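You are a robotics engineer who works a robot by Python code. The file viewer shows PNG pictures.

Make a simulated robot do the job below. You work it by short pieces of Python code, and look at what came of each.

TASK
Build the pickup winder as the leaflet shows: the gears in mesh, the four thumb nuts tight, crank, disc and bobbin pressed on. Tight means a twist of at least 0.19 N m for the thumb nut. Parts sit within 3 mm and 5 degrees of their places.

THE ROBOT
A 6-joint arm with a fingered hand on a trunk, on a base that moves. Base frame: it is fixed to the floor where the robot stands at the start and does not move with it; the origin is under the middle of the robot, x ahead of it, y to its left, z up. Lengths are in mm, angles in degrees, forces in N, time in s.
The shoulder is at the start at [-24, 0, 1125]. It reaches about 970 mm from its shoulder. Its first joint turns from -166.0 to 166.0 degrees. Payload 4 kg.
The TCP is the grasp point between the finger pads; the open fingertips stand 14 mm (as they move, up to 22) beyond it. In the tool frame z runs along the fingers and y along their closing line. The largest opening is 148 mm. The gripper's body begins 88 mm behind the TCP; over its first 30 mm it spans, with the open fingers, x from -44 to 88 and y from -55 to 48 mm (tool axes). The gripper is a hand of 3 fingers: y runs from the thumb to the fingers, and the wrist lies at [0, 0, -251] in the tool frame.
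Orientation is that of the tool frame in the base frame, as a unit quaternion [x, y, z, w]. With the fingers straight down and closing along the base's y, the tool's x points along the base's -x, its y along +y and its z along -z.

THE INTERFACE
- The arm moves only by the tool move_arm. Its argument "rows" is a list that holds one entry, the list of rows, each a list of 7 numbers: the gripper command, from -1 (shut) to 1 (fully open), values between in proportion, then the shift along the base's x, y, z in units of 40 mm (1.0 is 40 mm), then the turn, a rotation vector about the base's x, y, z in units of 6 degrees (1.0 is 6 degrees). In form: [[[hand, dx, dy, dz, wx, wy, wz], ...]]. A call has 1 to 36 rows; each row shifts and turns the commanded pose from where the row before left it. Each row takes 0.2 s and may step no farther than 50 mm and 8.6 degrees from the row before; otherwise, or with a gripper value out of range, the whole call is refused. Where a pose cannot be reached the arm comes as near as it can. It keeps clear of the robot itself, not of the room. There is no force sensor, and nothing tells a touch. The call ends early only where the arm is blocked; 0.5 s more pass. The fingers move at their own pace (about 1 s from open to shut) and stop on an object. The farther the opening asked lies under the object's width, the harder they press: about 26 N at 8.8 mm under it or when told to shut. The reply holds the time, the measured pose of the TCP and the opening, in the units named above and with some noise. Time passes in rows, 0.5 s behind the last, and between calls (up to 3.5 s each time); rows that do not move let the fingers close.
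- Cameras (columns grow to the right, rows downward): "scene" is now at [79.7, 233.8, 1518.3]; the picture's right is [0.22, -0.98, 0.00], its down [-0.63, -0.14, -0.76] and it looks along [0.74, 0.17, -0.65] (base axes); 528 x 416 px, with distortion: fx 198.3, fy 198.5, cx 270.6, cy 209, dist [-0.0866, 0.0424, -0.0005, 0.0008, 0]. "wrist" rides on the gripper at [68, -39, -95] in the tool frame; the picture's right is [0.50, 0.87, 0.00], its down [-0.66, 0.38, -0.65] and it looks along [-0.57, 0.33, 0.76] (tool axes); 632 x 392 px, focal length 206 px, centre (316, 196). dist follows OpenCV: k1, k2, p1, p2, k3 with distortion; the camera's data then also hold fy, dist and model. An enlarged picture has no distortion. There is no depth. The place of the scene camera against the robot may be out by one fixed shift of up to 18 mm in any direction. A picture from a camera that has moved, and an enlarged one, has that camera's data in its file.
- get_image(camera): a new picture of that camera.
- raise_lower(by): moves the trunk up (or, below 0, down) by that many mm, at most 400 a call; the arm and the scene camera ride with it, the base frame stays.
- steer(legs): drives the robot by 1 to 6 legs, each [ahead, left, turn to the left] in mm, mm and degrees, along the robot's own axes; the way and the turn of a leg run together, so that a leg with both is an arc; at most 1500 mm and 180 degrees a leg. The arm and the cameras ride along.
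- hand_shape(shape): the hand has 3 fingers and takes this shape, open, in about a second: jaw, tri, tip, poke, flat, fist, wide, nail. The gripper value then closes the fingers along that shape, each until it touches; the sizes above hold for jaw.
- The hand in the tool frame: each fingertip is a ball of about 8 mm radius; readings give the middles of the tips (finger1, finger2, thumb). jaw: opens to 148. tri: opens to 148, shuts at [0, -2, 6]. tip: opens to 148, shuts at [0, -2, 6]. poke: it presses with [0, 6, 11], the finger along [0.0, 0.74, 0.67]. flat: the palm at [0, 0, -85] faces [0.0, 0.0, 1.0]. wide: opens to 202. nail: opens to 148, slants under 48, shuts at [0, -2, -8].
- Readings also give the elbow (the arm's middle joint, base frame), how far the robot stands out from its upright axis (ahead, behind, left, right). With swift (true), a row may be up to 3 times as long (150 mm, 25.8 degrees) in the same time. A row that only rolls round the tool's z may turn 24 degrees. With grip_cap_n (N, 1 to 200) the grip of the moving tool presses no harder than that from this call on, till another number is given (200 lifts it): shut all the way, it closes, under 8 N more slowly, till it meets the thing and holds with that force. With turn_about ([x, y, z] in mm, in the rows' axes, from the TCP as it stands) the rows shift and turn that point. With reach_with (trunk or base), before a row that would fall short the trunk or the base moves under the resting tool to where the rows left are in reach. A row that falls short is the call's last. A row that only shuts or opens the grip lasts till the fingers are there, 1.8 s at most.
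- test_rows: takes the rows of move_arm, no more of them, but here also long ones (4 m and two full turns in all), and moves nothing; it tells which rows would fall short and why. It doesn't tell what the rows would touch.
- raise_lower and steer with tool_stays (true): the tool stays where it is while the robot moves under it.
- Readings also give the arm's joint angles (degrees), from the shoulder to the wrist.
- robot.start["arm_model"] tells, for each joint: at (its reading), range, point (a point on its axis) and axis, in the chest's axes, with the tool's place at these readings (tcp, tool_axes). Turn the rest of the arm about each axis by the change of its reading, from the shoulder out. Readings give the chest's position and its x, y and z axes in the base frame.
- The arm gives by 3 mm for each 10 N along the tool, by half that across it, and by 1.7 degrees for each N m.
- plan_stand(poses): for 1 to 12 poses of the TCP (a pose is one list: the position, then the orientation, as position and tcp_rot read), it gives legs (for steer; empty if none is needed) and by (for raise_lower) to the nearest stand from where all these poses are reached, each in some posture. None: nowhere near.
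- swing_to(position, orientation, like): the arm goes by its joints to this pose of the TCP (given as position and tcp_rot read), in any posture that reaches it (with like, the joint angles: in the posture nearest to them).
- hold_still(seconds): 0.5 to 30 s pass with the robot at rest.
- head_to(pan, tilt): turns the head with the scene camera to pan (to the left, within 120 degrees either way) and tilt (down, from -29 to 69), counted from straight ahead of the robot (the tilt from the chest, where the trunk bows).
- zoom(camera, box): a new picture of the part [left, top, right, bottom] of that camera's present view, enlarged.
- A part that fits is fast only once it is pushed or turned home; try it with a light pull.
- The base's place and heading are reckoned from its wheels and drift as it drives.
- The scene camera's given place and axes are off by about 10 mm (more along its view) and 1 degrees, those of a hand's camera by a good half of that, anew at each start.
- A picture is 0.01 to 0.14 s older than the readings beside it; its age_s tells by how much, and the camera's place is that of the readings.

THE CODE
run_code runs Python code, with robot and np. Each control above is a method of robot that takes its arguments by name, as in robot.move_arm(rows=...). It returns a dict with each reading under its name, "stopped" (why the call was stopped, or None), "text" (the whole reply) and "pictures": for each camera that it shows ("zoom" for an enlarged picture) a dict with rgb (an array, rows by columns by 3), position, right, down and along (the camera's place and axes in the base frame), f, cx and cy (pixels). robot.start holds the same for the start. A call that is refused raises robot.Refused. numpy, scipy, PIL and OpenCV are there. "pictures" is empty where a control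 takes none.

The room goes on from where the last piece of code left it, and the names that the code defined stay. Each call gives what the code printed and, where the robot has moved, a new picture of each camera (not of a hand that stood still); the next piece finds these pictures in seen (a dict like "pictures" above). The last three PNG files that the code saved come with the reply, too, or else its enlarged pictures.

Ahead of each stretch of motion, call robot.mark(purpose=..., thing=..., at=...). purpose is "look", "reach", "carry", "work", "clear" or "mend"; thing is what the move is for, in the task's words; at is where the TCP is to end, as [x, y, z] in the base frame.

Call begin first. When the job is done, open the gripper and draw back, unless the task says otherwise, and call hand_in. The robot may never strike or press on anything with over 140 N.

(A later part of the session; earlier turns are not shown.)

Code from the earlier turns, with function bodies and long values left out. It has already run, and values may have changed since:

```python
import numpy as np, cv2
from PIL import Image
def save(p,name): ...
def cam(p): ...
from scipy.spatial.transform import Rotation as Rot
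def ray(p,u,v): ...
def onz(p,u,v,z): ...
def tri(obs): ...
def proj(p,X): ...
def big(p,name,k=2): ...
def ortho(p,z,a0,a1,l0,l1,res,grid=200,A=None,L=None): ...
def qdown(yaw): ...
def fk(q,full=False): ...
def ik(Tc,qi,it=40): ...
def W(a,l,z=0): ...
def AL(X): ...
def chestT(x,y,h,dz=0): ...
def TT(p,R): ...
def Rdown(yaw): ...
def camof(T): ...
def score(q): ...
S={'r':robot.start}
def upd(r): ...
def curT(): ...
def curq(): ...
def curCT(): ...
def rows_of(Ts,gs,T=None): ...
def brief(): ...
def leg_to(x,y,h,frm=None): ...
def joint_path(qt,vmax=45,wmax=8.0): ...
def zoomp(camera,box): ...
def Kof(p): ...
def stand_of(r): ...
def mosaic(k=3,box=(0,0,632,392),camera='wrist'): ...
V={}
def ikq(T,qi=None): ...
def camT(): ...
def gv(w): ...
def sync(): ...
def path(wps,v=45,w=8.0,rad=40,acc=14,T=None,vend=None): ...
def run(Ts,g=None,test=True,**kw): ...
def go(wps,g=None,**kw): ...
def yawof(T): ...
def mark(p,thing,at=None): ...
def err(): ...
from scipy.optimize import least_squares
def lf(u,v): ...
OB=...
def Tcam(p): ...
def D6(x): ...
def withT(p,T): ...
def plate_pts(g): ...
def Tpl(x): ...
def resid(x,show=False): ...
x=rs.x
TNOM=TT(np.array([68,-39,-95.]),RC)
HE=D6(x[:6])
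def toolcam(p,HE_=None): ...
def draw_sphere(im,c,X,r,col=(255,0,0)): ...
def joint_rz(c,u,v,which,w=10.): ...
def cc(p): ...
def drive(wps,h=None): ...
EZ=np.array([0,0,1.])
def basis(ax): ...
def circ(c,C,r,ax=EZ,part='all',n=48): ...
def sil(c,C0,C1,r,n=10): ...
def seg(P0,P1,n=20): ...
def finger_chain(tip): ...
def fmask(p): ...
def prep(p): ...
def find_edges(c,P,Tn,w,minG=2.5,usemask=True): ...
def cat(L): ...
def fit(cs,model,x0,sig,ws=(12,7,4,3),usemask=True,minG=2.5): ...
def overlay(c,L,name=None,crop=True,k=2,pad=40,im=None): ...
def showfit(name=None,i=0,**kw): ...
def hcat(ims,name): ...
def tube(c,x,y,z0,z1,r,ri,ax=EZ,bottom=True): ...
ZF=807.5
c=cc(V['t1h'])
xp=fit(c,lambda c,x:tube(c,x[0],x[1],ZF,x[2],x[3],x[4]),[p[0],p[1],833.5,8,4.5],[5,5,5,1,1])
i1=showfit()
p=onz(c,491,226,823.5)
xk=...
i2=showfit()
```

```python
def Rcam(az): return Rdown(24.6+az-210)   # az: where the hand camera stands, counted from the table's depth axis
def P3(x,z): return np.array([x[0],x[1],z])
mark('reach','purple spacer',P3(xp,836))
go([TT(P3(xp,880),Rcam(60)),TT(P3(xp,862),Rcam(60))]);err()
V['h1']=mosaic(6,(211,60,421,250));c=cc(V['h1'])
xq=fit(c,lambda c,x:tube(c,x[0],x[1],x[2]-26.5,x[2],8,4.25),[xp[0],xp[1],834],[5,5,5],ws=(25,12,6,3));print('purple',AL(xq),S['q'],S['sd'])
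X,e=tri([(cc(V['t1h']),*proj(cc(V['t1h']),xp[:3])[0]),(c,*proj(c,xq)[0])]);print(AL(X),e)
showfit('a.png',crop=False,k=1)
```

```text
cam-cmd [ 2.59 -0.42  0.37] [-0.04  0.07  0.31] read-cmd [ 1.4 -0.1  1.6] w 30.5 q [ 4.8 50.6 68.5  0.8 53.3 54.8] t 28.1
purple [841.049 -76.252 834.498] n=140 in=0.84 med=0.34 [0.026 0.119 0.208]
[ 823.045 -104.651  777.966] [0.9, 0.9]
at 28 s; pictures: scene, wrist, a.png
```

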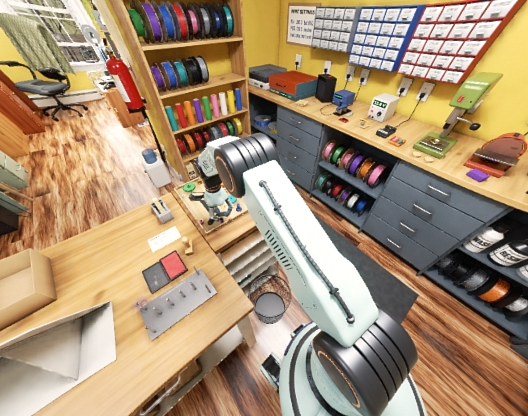

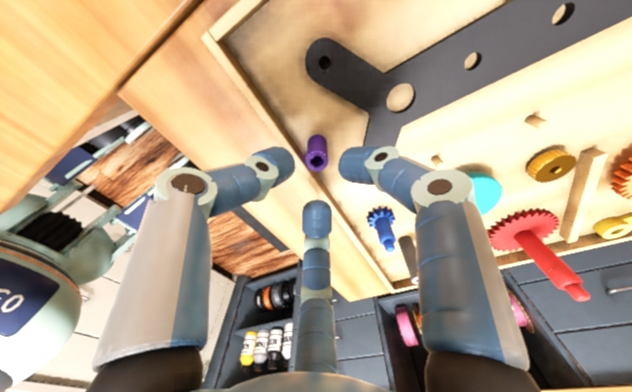

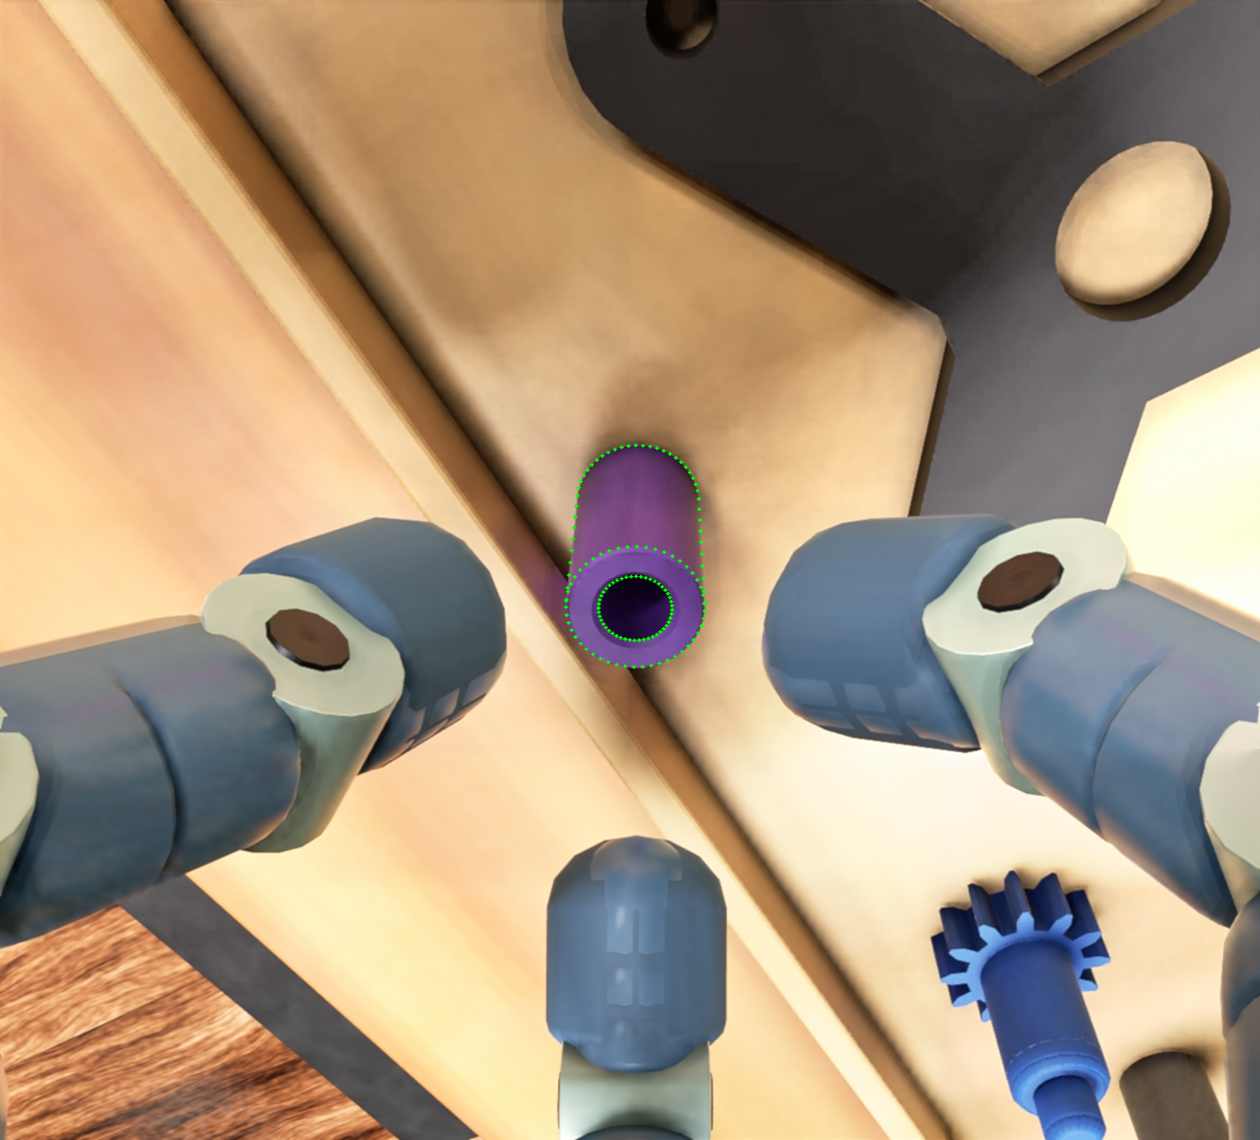

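```python
def cc(p): return withT(p,(p['Tc'] if 'Tc' in p else Tcam(p)@np.linalg.inv(TNOM))@TNOM@HE)
def look(k=6,box=(211,60,421,250)):
    p=mosaic(k,box);p['Tc']=S['cmd'].copy();prep(p);return p
V['h1']['Tc']=S['cmd'].copy();c=cc(V['h1'])
xq=fit(c,lambda c,x:tube(c,x[0],x[1],x[2]-26.3,x[2],8,4.25),[xp[0],xp[1],834],[5,5,5],ws=(25,12,6,3));print('purple',AL(xq),S['q'])
print('floor edge',[AL(onz(c,u,v,ZF)).round(1) for u,v in [(182,0),(465,420),(900,1043)]])
for z in (817.5,819.5,821.5):print(z,[AL(onz(c,u,v,z)).round(1) for u,v in [(108,0),(440,440),(948,1135)]],[AL(onz(c,u,v,z)).round(1) for u,v in [(42,0),(400,470),(910,1135)]])
mark('reach','purple spacer',P3(xq,836.5))
go([TT(P3(xq,836.5),Rcam(60))],v=15);err()
def grip(w,cap=None,n=1):
    kw={} if cap is None else dict(grip_cap_n=cap)
    g0=S['g'];g1=-1. if w is None else gv(w)
    r=run([S['cmd'].copy() for _ in range(n)],[g0+(g1-g0)*(i+1)/n for i in range(n)],test=False,**kw);print('w',r['width'],r['fingertips'],'t',r['time_s']);return r
grip(None,7)
V['g1']=look();save(V['g1'],'a.png')
```

```text
purple [839.022 -74.622 834.434] n=140 in=0.86 med=0.46
floor edge [array([826.5,  -3. , 807.5]), array([825.8, -54.2, 807.5]), array([ 826.4, -195.5,  807.5])]
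817.5 [array([823.7,   0. , 817.5]), array([825.2, -51.8, 817.5]), array([ 827.2, -213.3,  817.5])] [array([818.2,   3.3, 817.5]), array([818.7, -52.5, 817.5]), array([ 820.9, -209.8,  817.5])]
819.5 [array([824.5,  -0.1, 819.5]), array([826. , -51.3, 819.5]), array([ 827.9, -210.4,  819.5])] [array([819. ,   3.1, 819.5]), array([819.6, -51.9, 819.5]), array([ 821.7, -207. ,  819.5])]
821.5 [array([825.2,  -0.3, 821.5]), array([826.7, -50.7, 821.5]), array([ 828.7, -207.6,  821.5])] [array([819.9,   2.9, 821.5]), array([820.4, -51.3, 821.5]), array([ 822.5, -204.1,  821.5])]
cam-cmd [ 2.45 -1.05  0.9 ] [0.08 0.06 0.36] read-cmd [1.7 0.3 0.5] w 30.5 q [ 4.6 53.2 68.1  0.8 51.3 55. ] t 29.0
w 11.4 [[12.4, 7.5, 5.0], [-13.2, 6.8, 6.2], [0.3, -11.6, 6.2]] t 30.5
at 31 s; pictures: scene, wrist, a.png
```

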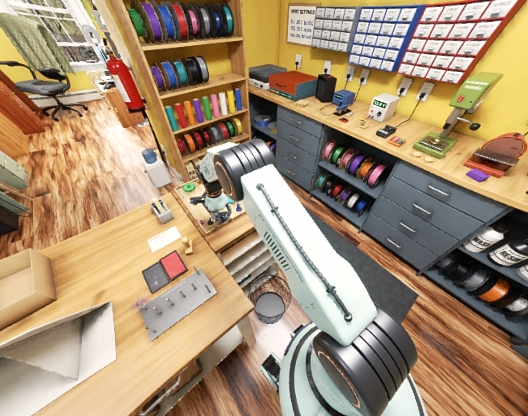

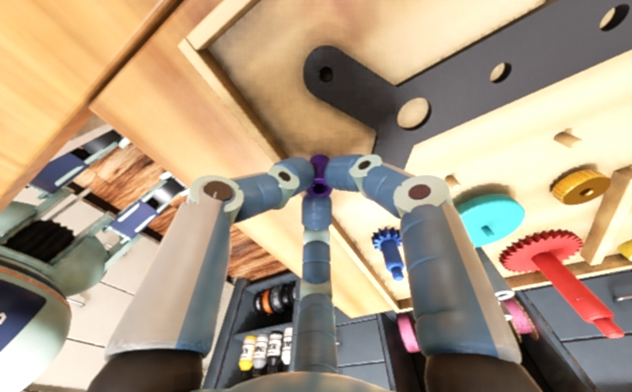

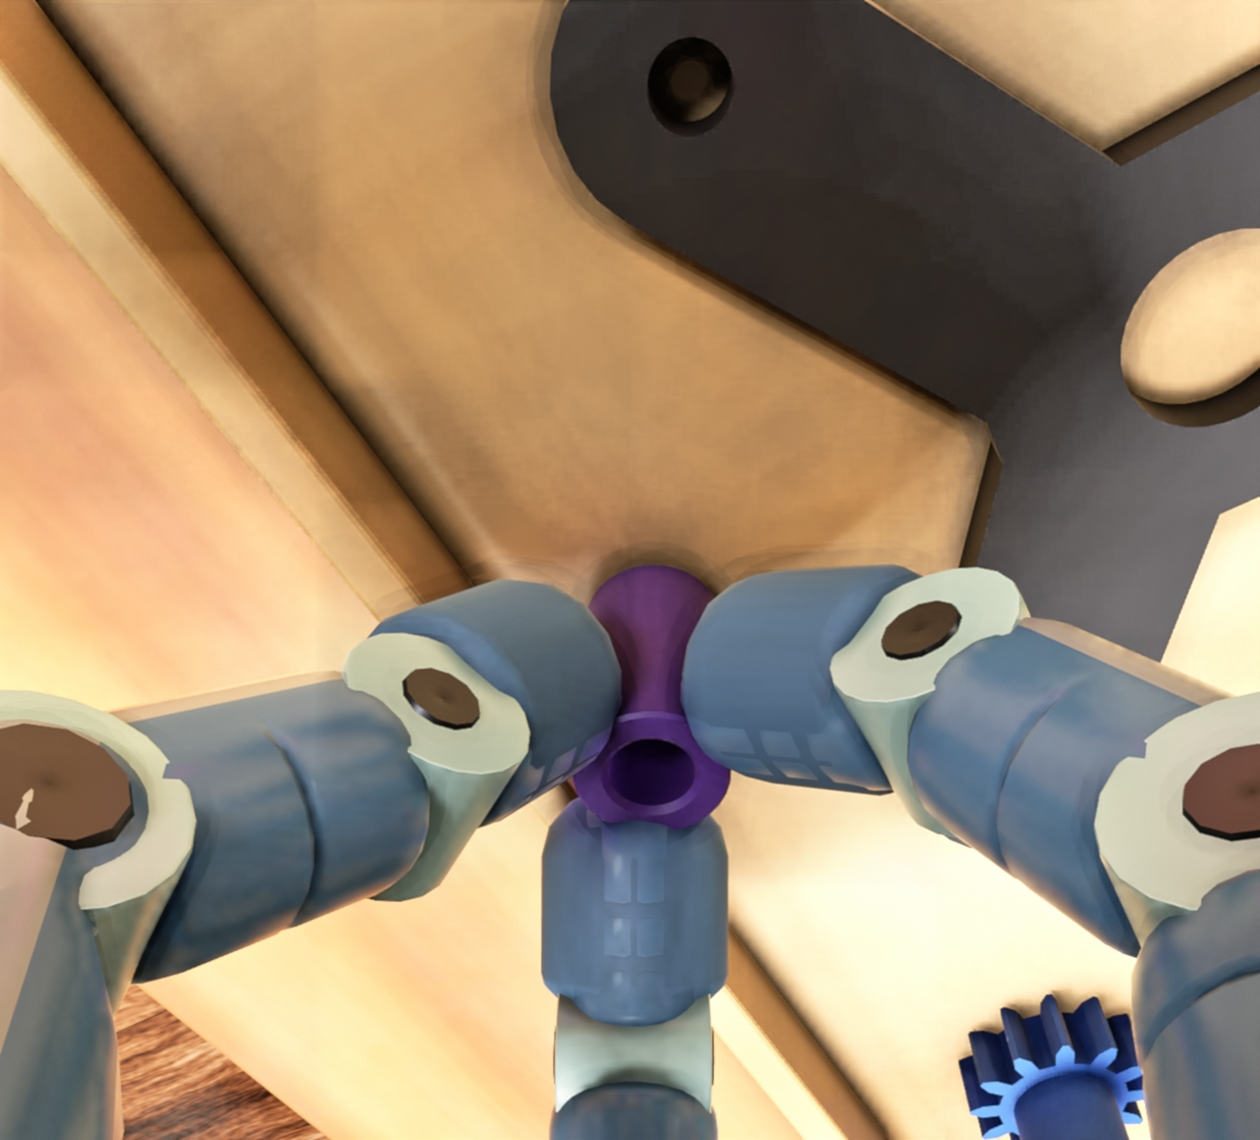

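```python
def axv(a,b): v=np.array([np.radians(a),np.radians(b),1.]);return v/np.linalg.norm(v)
def held_tube(c,x,h,r,ri):
    ax=axv(x[3],x[4]);C1=np.array(x[:3]);C0=C1-ax*h
    return [circ(c,C1,r,ax),circ(c,C1-ax*0.8,ri,ax),circ(c,C1,ri+0.8,ax),sil(c,C0,C1,r),circ(c,C0,r,ax,'front')]
c=cc(V['g1'])
xh=fit(c,lambda c,x:held_tube(c,x,26.3,8,4.2),[*xq,0,0],[5,5,1,3,3],ws=(20,10,5,3));print(AL(xh[:3]),xh[3:],S['q'],S['sd'])
print('in tool',(np.linalg.inv(S['cmd'])@np.r_[xh[:3],1])[:3])
im=showfit(k=3,pad=60)
im2=V['g1']['rgb'].copy()
for t in V['g1']['tips']:draw_sphere(im2,toolcam(V['g1']),t,8)
hcat([im,cv2.resize(im2[520:1000,400:900],None,fx=2,fy=2,interpolation=cv2.INTER_CUBIC)],'a.png')
```

```text
[839.45  -75.31  834.214] [-2.938  3.365] n=41 in=0.61 med=0.54 [0.109 0.681 0.958 0.334 0.424]
in tool [0.026 0.81  2.286]
at 31 s; pictures: a.png
```

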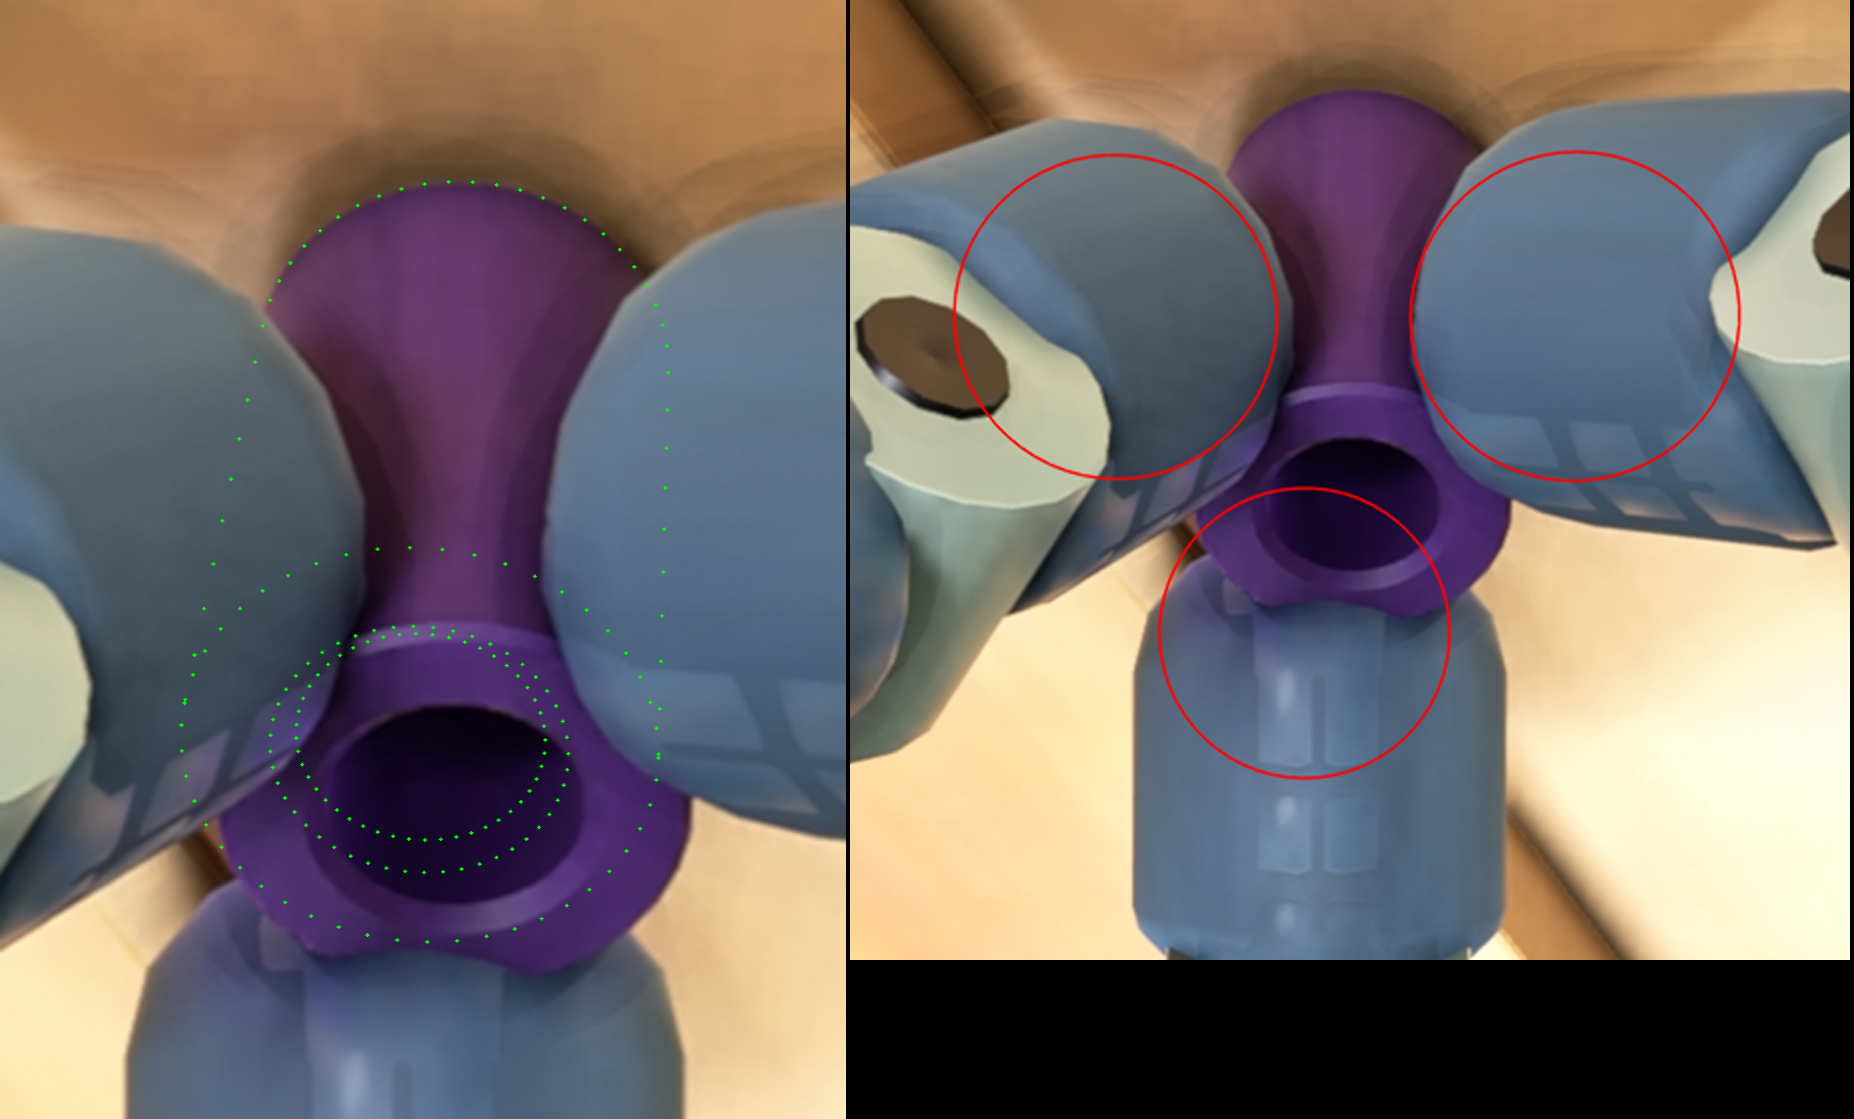

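```python
def held_tube(c,x,h,r,ri):
    ax=axv(x[3],x[4]);C1=np.array(x[:3]);C0=C1-ax*h
    return [circ(c,C1,ri+0.8,ax,(-50,50)),circ(c,C1-ax*0.8,ri,ax,(120,240)),circ(c,C1-ax*0.5,r,ax,(-20,20),16),circ(c,C1-ax*0.5,r,ax,(100,140),16),circ(c,C1-ax*0.5,r,ax,(-140,-100),16),circ(c,C0,r,ax,(-40,40))]
p=onz(c,652,772,834.4);b=onz(c,652,565,808);d=c['position']-b;d[2]=0;b=b-8*d/np.linalg.norm(d)
t=np.degrees((p-b)[:2]/26.3);print(AL(p),AL(b),t)
xh=fit(c,lambda c,x:held_tube(c,x,26.3,8,4.2),[*p,*t],[5,5,3,10,10],ws=(6,4,3),usemask=False,minG=1.0);print(AL(xh[:3]),xh[3:],S['q'],S['sd'])
print('in tool',(np.linalg.inv(S['cmd'])@np.r_[xh[:3],1])[:3],np.degrees(S['cmd'][:3,:3].T@axv(*xh[3:]))[:2])
im=showfit('a.png',k=3,pad=60)
```

```text
[839.521 -77.79  834.4  ] [839.876 -77.045 808.   ] [-0.028 -1.799]
[840.486 -75.869 838.128] [-0.663 -2.223] n=96 in=0.77 med=0.28 [0.058 0.176 0.227 0.244 0.151]
in tool [ 0.644  1.812 -1.628] [-2.194  0.747]
at 31 s; pictures: a.png
```

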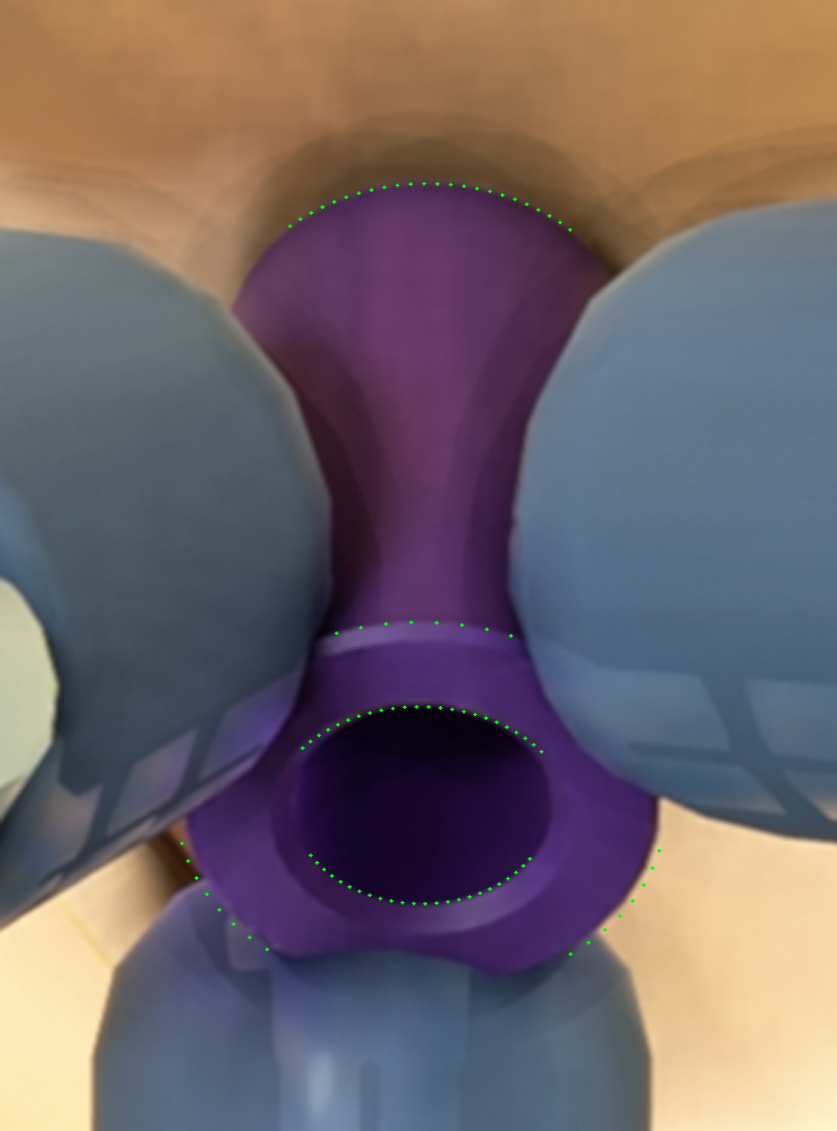

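```python
PL=np.r_[x[6:9],x[9]]   # plate centre, top height, yaw (odometry frame)
GEO=dict(La=58.3,Ll=115.8,hs=55.6,sa=42.6,sl=97.1,ht=64.4,rs=4.,rt=3.)
def pin(name,PL_=None):
    d=plate_pts([GEO['La'],GEO['Ll'],42,GEO['hs'],GEO['sa'],GEO['sl'],GEO['ht']])[name]
    return (Tpl(PL if PL_ is None else PL_)@np.r_[d,1])[:3]
tg=pin('s4');p0=S['cmd'][:3,3]
mark('carry','purple spacer',P3(tg,tg[2]-56+28))
go([TT(P3(p0,925),Rcam(60)),TT(P3(tg,935),Rcam(30)),TT(P3(tg,925),Rcam(30))],rad=50);err();print(S['r']['fingertips'])
V['a1']=look(6,(140,0,500,250));save(V['a1'],'a.png')
```

```text
cam-cmd [ 0.66 -0.06 -0.08] [-0.1   0.01  0.04] read-cmd [0.8 0.5 1.6] w 11.3 q [-35.9  31.8  97.6  -6.4  44.8 130.5] t 33.7
[[12.1, 7.7, 5.4], [-12.9, 8.1, 6.7], [-0.5, -9.8, 6.2]]
at 34 s; pictures: scene, wrist
```

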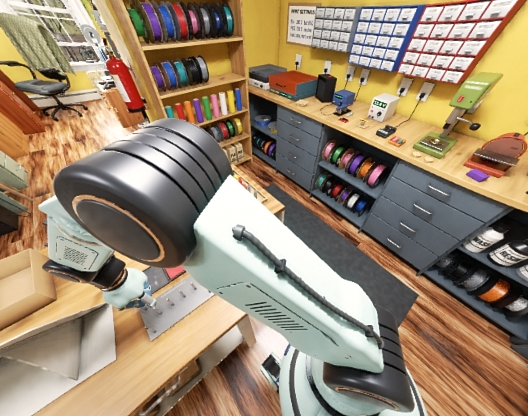

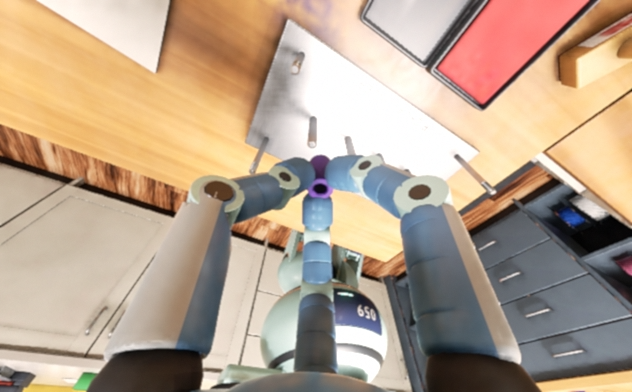

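```python
def Tpl6(x): return TT(np.array(x[:3]),Rot.from_euler('z',x[3],degrees=True).as_matrix()@Rot.from_rotvec(np.radians([x[4],x[5],0])).as_matrix())
def plate_model(c,x,pins=('s1','s2','s3','s4','tNR','tNL','tFR','tFL'),lo=None,G=None,edges=True):
    G=GEO if G is None else G;lo={} if lo is None else lo
    T=Tpl6(x);d=plate_pts([G['La'],G['Ll'],42,G['hs'],G['sa'],G['sl'],G['ht']]);f=lambda v:T[:3,:3]@v+T[:3,3];ax=T[:3,2];L=[]
    if edges:
        for a,b in [('cNR','cNL'),('cNL','cFL'),('cFL','cFR'),('cFR','cNR')]:L.append(seg(f(d[a]),f(d[b]),40))
    for k in pins:
        top=f(d[k]);s=k[0]=='s';r=G['rs'] if s else G['rt'];z0=lo.get(k,0)
        L.append(sil(c,top-ax*(d[k][2]-z0-3),top-ax*3,r,14))
        L.append(circ(c,top,G.get('rtop',2.4) if s else G.get('rttop',1.9),ax,n=20))
    return L
c=cc(V['a1'])
x6=np.r_[PL,0,0]
x6=fit(c,plate_model,x6,[8,8,2,1,.4,.4],ws=(40,25,12,6,4));print(AL(x6[:3]),x6[3:],S['q'],S['sd'])
im=showfit(k=1,crop=False);Image.fromarray(im[60:1300,450:2160]).save('a.png')
```

```text
[630.939 221.562 814.756] [25.131  0.622  0.268] n=261 in=0.57 med=0.80 [0.028 0.038 0.091 0.017 0.037 0.045]
at 34 s; pictures: a.png
```

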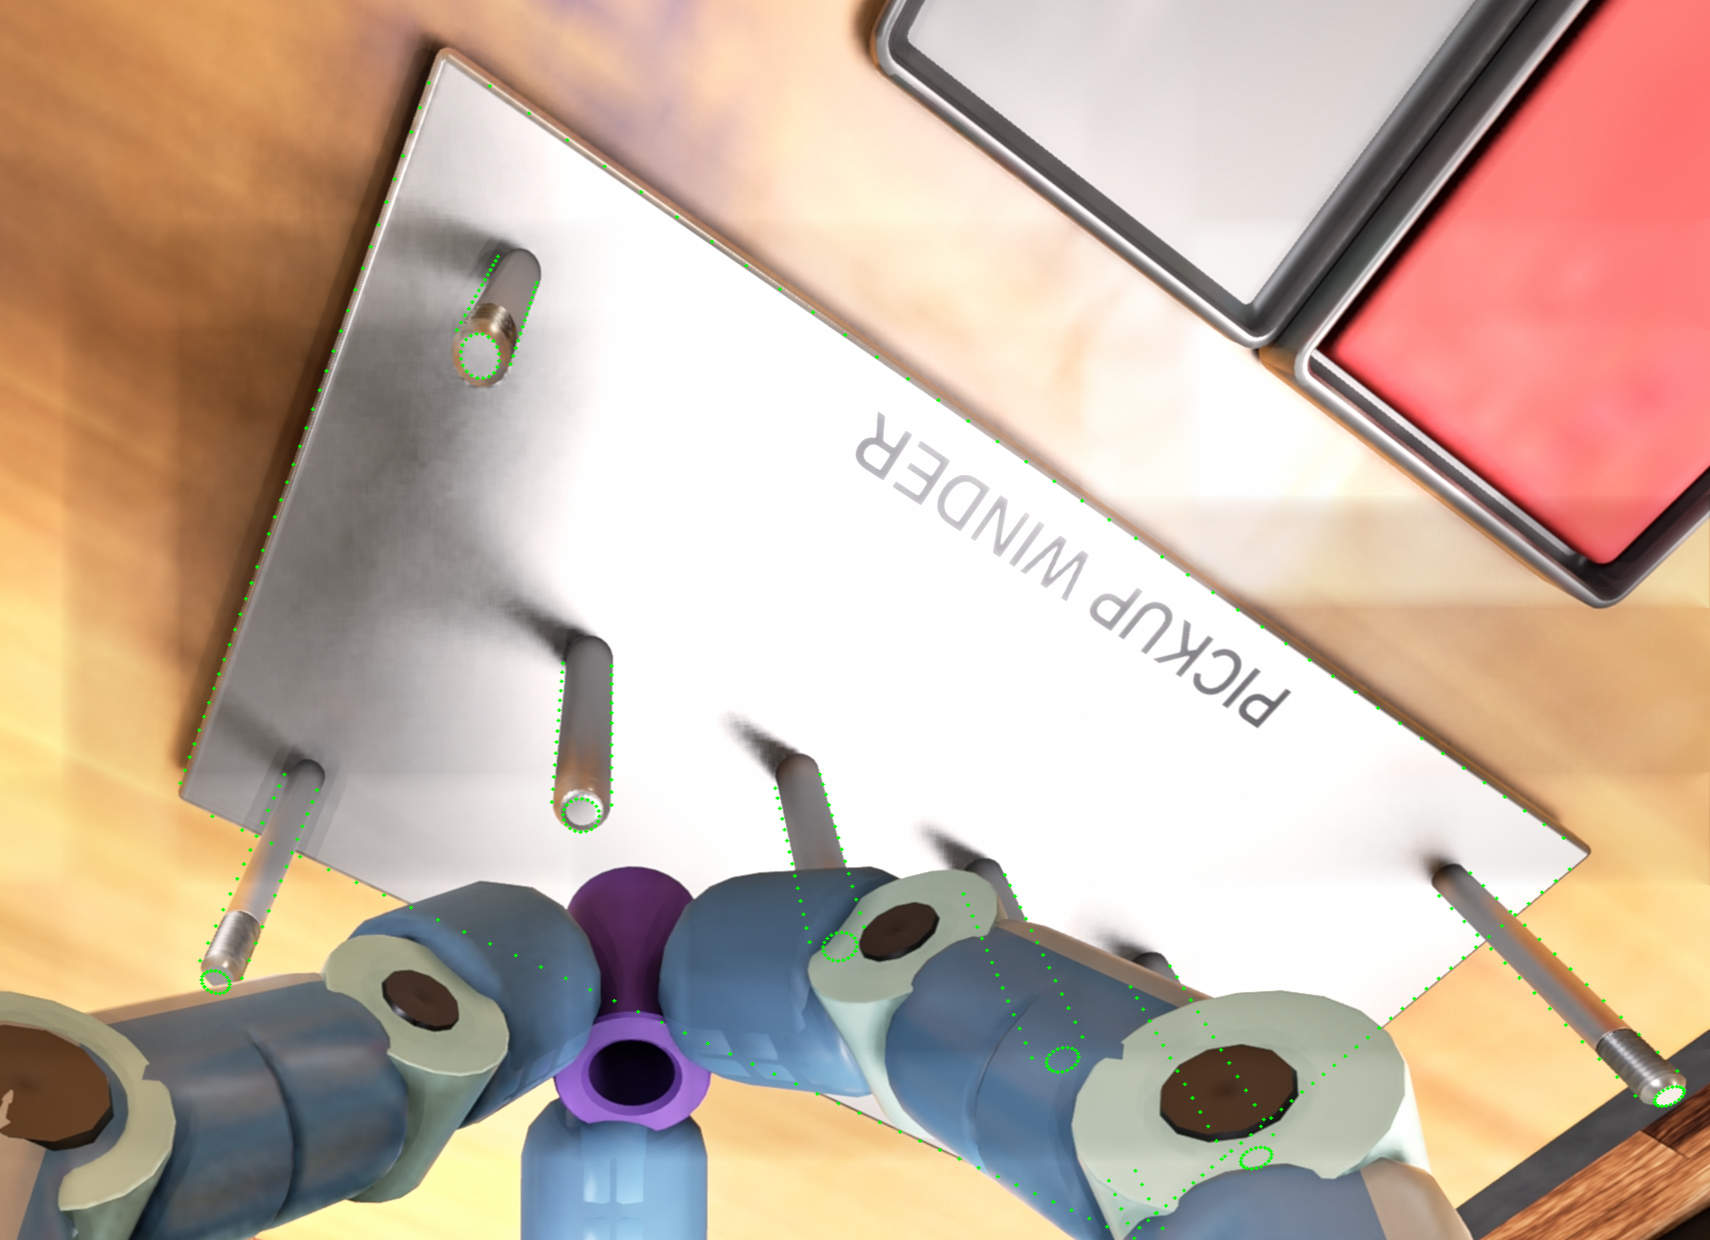

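```python
def pnp(c,obs,x0,sig=(10,10,5,2,1,1),G=None,show=True):
    G=GEO if G is None else G
    d=plate_pts([G['La'],G['Ll'],42,G['hs'],G['sa'],G['sl'],G['ht']])
    def f(x):
        T=Tpl6(x);return np.concatenate([proj(c,T[:3,:3]@d[k]+T[:3,3])[0]-uv for k,uv in obs.items() if k in d]+[(x-x0)/np.array(sig)])
    rs=least_squares(f,x0,loss='soft_l1')
    if show:print(AL(rs.x[:3]),rs.x[3:],f(rs.x)[:-6].round(1))
    return rs.x
OB['a1']={k:(u+450,v+60) for k,(u,v) in dict(tFL=(479,356),s4=(581,813),tNL=(215,977),tFR=(1669,1096),cFL=(444,52),cNL=(180,795),cFR=(1589,852)).items()}
names=['p1h','p2h','a1'];cs=[cc(V[n]) for n in names]
xs=[pnp(c,OB[n],np.r_[PL,0,0]) for n,c in zip(names,cs)]
for i,c in enumerate(cs):c['i']=i
keys=['La','Ll','hs','sa','sl','ht','rs','rt','rtop','rttop'];GEO.update(rtop=2.4,rttop=1.9)
def jm(c,x): return plate_model(c,x[6*c['i']:6*c['i']+6],G=dict(zip(keys,x[18:])))
xx=fit(cs,jm,np.r_[np.concatenate(xs),[GEO[k] for k in keys]],[3,3,3,1,1,1]*3+[1]*10,ws=(6,5,4,3,3))
for i in range(3):print(AL(xx[6*i:6*i+3]),xx[6*i+3:6*i+6])
print(dict(zip(keys,xx[18:].round(2))),S['sd'][18:],S['q'])
im=showfit(k=1,crop=False,i=2);Image.fromarray(im[60:1300,450:2160]).save('a.png')
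```

```text
[633.77  217.573 814.155] [25.293 -0.181  0.107] [-0.8  1.3 -1.2 -0.7  0.6  0.8  0.1  1.8  0.7 -0.7  0.4  0.   0.2 -1.   0.2 -0.1  0.5 -0.3 -1.2 -0.1]
[635.699 217.694 814.692] [25.354  0.134 -0.378] [-0.5  0.2  0.9 -0.1 -0.1 -0.   0.5  0.3 -0.5 -1.1  0.  -0.1 -0.   1.1]
[631.126 221.197 813.967] [25.201  0.311 -0.01 ] [ 0.2  0.1 -0.1 -0.7  3.  -0.  -0.6 -0.2 -1.1 -0.2 -0.6  0.3  1.1  1.9]
[633.696 217.557 813.889] [25.258 -0.163  0.225]
[635.076 217.572 814.697] [25.244  0.003  0.406]
[630.729 220.941 813.115] [25.282  0.046  0.361]
{'La': np.float64(58.32), 'Ll': np.float64(115.94), 'hs': np.float64(55.87), 'sa': np.float64(42.59), 'sl': np.float64(97.03), 'ht': np.float64(65.18), 'rs': np.float64(3.86), 'rt': np.float64(2.82), 'rtop': np.float64(2.31), 'rttop': np.float64(1.98)} [0.033 0.064 0.107 0.031 0.039 0.095 0.016 0.015 0.024 0.016] n=980 in=0.86 med=0.33
at 34 s; pictures: a.png
```

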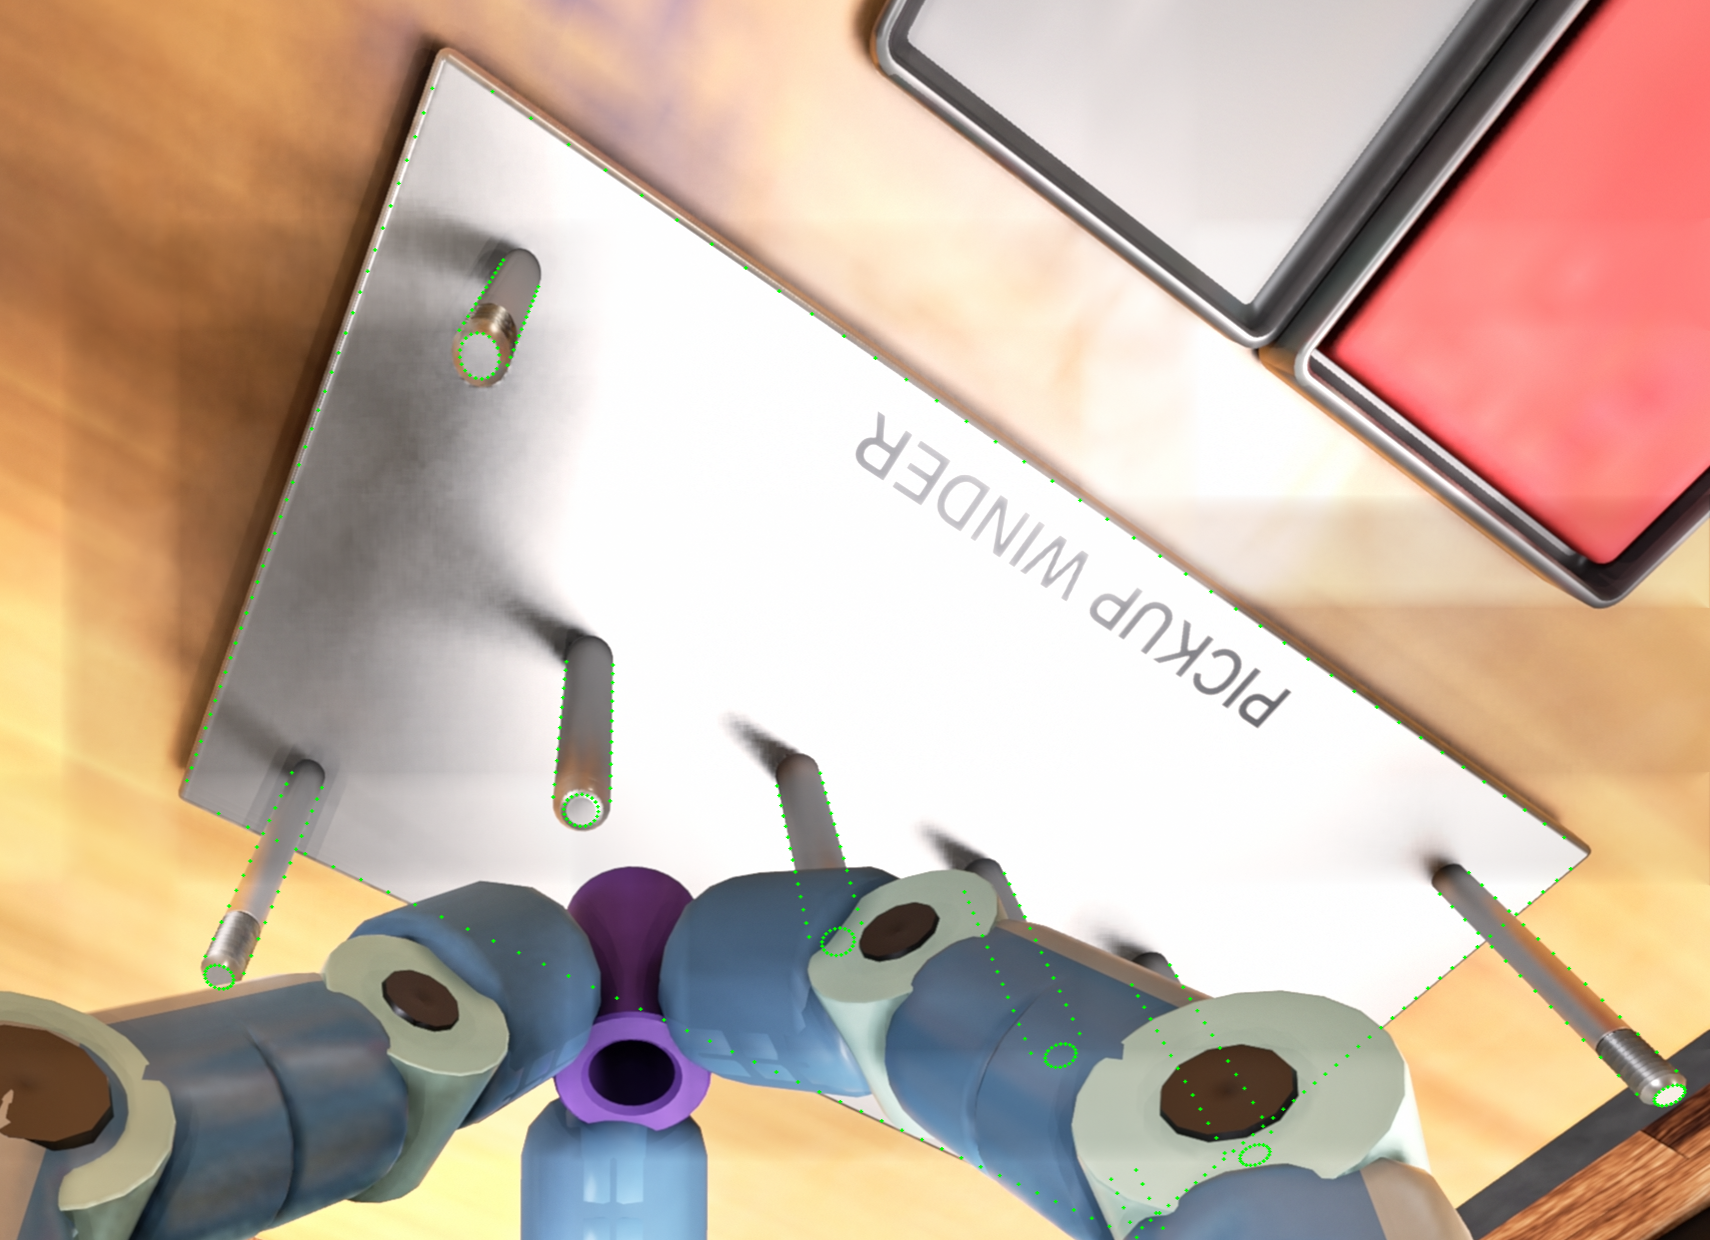

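```python
GEO.update(La=58.3,Ll=116,hs=56,sa=42.6,sl=97.05,ht=65.1,rs=3.87,rt=2.83,rtop=2.3,rttop=1.97)
def coarse(c,L,rng_=8,step=0.5,blur=1.5,cap=5,usemask=True,yaws=(0,),ctr=None):
    prep(c);g=cv2.GaussianBlur(c['sm'],(0,0),blur);gx=cv2.Sobel(g,cv2.CV_32F,1,0)/8;gy=cv2.Sobel(g,cv2.CV_32F,0,1)/8
    if usemask: gx[c['fm']>0]=0;gy[c['fm']>0]=0
    P0,T0_=cat(L);best=(-1,);o=np.arange(-rng_,rng_+1e-6,step);D=np.array([[a,b,0] for a in o for b in o])
    for yw in yaws:
        R=Rot.from_euler('z',yw,degrees=True).as_matrix();C=P0.mean(0) if ctr is None else ctr;P=(P0-C)@R.T+C;Tn=T0_@R.T
        k=(P-c['position'])@c['along']>20;P=P[k];Tn=Tn[k]
        t=proj(c,P+Tn*.05)-proj(c,P);t/=np.linalg.norm(t,axis=1)[:,None]
        uv=proj(c,(P[None]+D[:,None]).reshape(-1,3)).reshape(len(D),-1,2).astype(np.float32)
        a=cv2.remap(gx,uv[...,0],uv[...,1],cv2.INTER_LINEAR);b=cv2.remap(gy,uv[...,0],uv[...,1],cv2.INTER_LINEAR)
        gn=np.linalg.norm(-a*t[None,:,1,None]+b*t[None,:,0,None],axis=2);gt=np.linalg.norm(a*t[None,:,0,None]+b*t[None,:,1,None],axis=2)
        sc_=np.sqrt(np.clip(gn-gt,0,cap*3)).mean(1);i=sc_.argmax()
        if sc_[i]>best[0]:best=(sc_[i],D[i],yw)
    return best
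def locate(c,rng_=8,x0=None,**kw):
    x0=np.r_[PL,0,0] if x0 is None else np.array(x0,float);m=lambda c,x:plate_model(c,x,**kw)
    s,d,yw=coarse(c,m(c,x0),rng_,0.5,2,yaws=(-.6,-.3,0,.3,.6),ctr=x0[:3]);x0[:3]+=d;x0[3]+=yw
    x=fit(c,m,x0,[3,3,.15,.5,.03,.03],ws=(7,5));x=fit(c,m,x,[3,3,.5,.5,.1,.1],ws=(4,3))
    print('plate',AL(x[:3]).round(2),x[3:].round(2),S['q']);return x
def pin6(name,x6,h=None):
    d=plate_pts([GEO['La'],GEO['Ll'],42,GEO['hs'],GEO['sa'],GEO['sl'],GEO['ht']])[name].copy()
    if h is not None:d[2]=h
    return (Tpl6(x6)@np.r_[d,1])[:3]
def tipctr(t=None):
    t=np.array(S['r']['fingertips'] if t is None else t,float);A=2*(t[1:,:2]-t[0,:2]);b=(t[1:,:2]**2).sum(1)-(t[0,:2]**2).sum();o=np.linalg.solve(A,b)
    return np.r_[o,t[:,2].mean()],np.linalg.norm(t[0,:2]-o)
PL[2]=813.5
c=cc(V['a1']);x6=locate(c);tg=pin6('s4',x6);print('tip',AL(tg))
def intool(X,T=None): return (np.linalg.inv(S['cmd'] if T is None else T)@np.r_[X,1])[:3]
def held_tube(c,x,h,r,ri):
    ax=axv(x[3],x[4]);C1=np.array(x[:3]);C0=C1-ax*h
    return [circ(c,C1,ri+0.8,ax,(-60,60)),circ(c,C1-ax*0.8,ri,ax,(110,250)),circ(c,C1-ax*0.5,r,ax,(-20,20),16),circ(c,C1-ax*0.3,r-.1,ax,(95,140),24),circ(c,C1-ax*0.3,r-.1,ax,(-140,-95),24),circ(c,C0+ax*.3,r,ax,(-45,45))]
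print('tips centre',tipctr())
for zt in (0.,1,2,3):
    p=onz(c,633+450,1072+60,925-zt);b=onz(c,633+450,867+60,925-zt-26);d=c['position']-b;d[2]=0;b=b-8*d/np.linalg.norm(d)
    xh=fit(c,lambda c,x:held_tube(c,x,26.3,8,4.2),[*p,*np.degrees((p-b)[:2]/26.3)],[5,5,.01,10,10],ws=(6,4,3),usemask=False,minG=1.0)
    bot=xh[:3]-axv(*xh[3:])*26.3;print(zt,intool(xh[:3]),intool(bot),xh[3:],S['q'],'tip-bot',AL(tg-bot))
xh=fit(c,lambda c,x:held_tube(c,x,26.3,8,4.2),xh,[5,5,3,10,10],ws=(4,3),usemask=False,minG=1.0);print(intool(xh[:3]),S['sd'])
showfit('a.png',k=3,pad=60)
```

```text
plate [630.75 220.91 813.06] [25.28  0.04  0.31] n=266 in=0.88 med=0.35
tip [630.303 283.878 869.101]
tips centre (array([-0.471,  3.465,  6.1  ]), np.float64(13.26512195171617))
0.0 [-0.165  2.871 -0.   ] [ 1.03   2.174 26.263] [-1.737 -2.467] n=104 in=0.67 med=0.57 tip-bot [ -3.919   5.589 -29.636]
1 [-1.181  3.412  1.   ] [ 0.722  2.401 27.211] [-2.861 -3.74 ] n=104 in=0.81 med=0.49 tip-bot [ -3.611   5.817 -28.688]
2 [-1.409  3.752  1.999] [ 0.179  2.684 28.229] [-2.183 -3.566] n=104 in=0.45 med=1.10 tip-bot [ -3.068   6.099 -27.67 ]
3 [-1.98   4.156  3.   ] [-0.241  2.952 29.214] [-2.361 -3.975] n=89 in=0.56 med=0.76 tip-bot [ -2.648   6.367 -26.685]
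[ 0.162  2.716 -0.488] [0.142 0.188 0.306 0.216 0.223]
at 34 s; pictures: a.png
```

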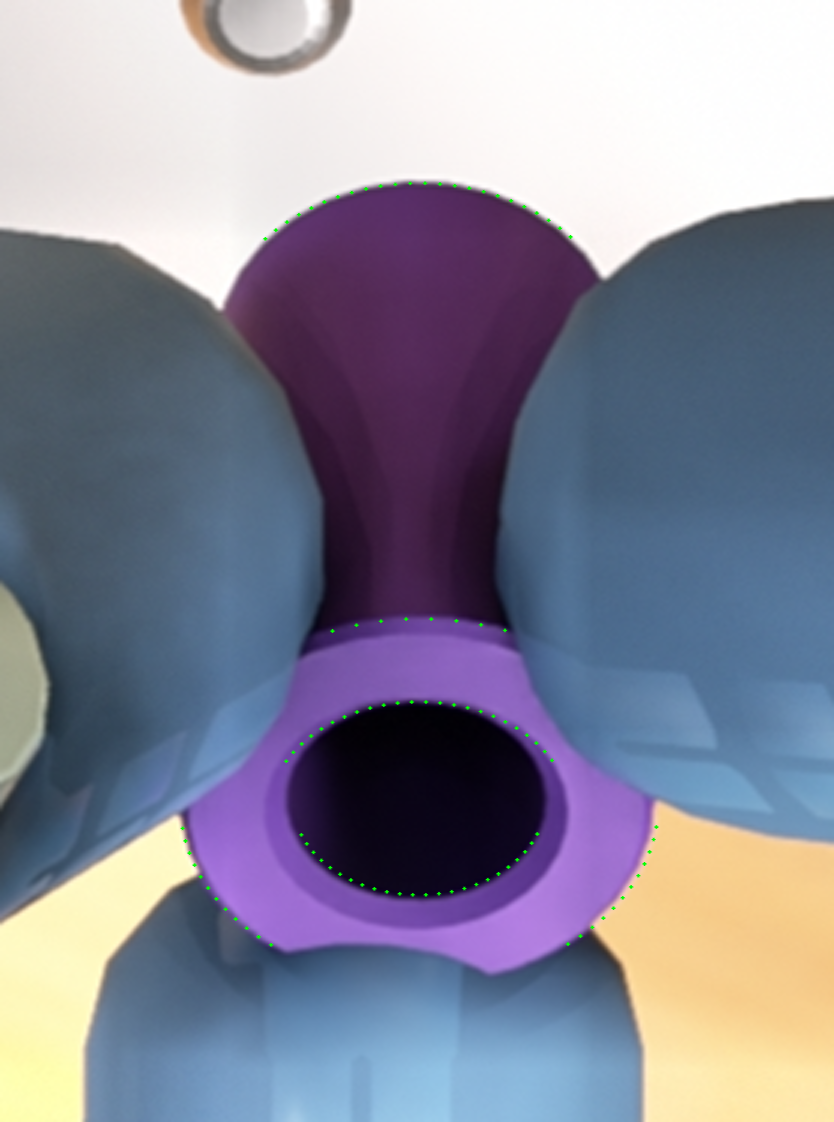

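```python
def placer(B,ax,tg,gain=1.0,yaw=0):
    ax=np.array(ax)/np.linalg.norm(ax);rv=np.cross(ax,EZ)*gain;Rc=Rot.from_euler('z',yaw,degrees=True).as_matrix()@Rot.from_rotvec(rv).as_matrix()
    T=S['cmd'].copy();off=Rc@(T[:3,3]-B);R=Rc@T[:3,:3]
    return lambda z,dx=(0,0): TT(np.array([tg[0]+dx[0],tg[1]+dx[1],z])+off,R)
Bt=np.array([0.85,2.3,26.9]);B=(S['cmd']@np.r_[Bt,1])[:3]
at=placer(B,axv(-2.0,-2.8),tg)
mark('carry','purple spacer',at(x6[2]+0.5)[:3,3])
run(path([at(tg[2]+8),at(tg[2]+3)],v=20,rad=5)+path([at(tg[2]-10)],v=5,T=at(tg[2]+3)));err();print(S['r']['fingertips'])
V['a2']=look(6,(211,60,421,250));c=cc(V['a2'])
hcat([overlay(c,plate_model(c,x6)+[circ(c,(S['cmd']@np.r_[Bt,1])[:3],8)],k=1,crop=False)],'a.png')
```

```text
cam-cmd [ 0.68 -0.18 -0.36] [ 0.13 -0.28  0.07] read-cmd [ 0.1 -0.   0.8] w 11.3 q [-36.2  37.6  94.5  -5.9  45.2 130.7] t 35.3
[[12.1, 7.7, 5.4], [-11.8, 8.0, 5.3], [0.1, -10.3, 5.4]]
at 35 s; pictures: scene, wrist, a.png
```

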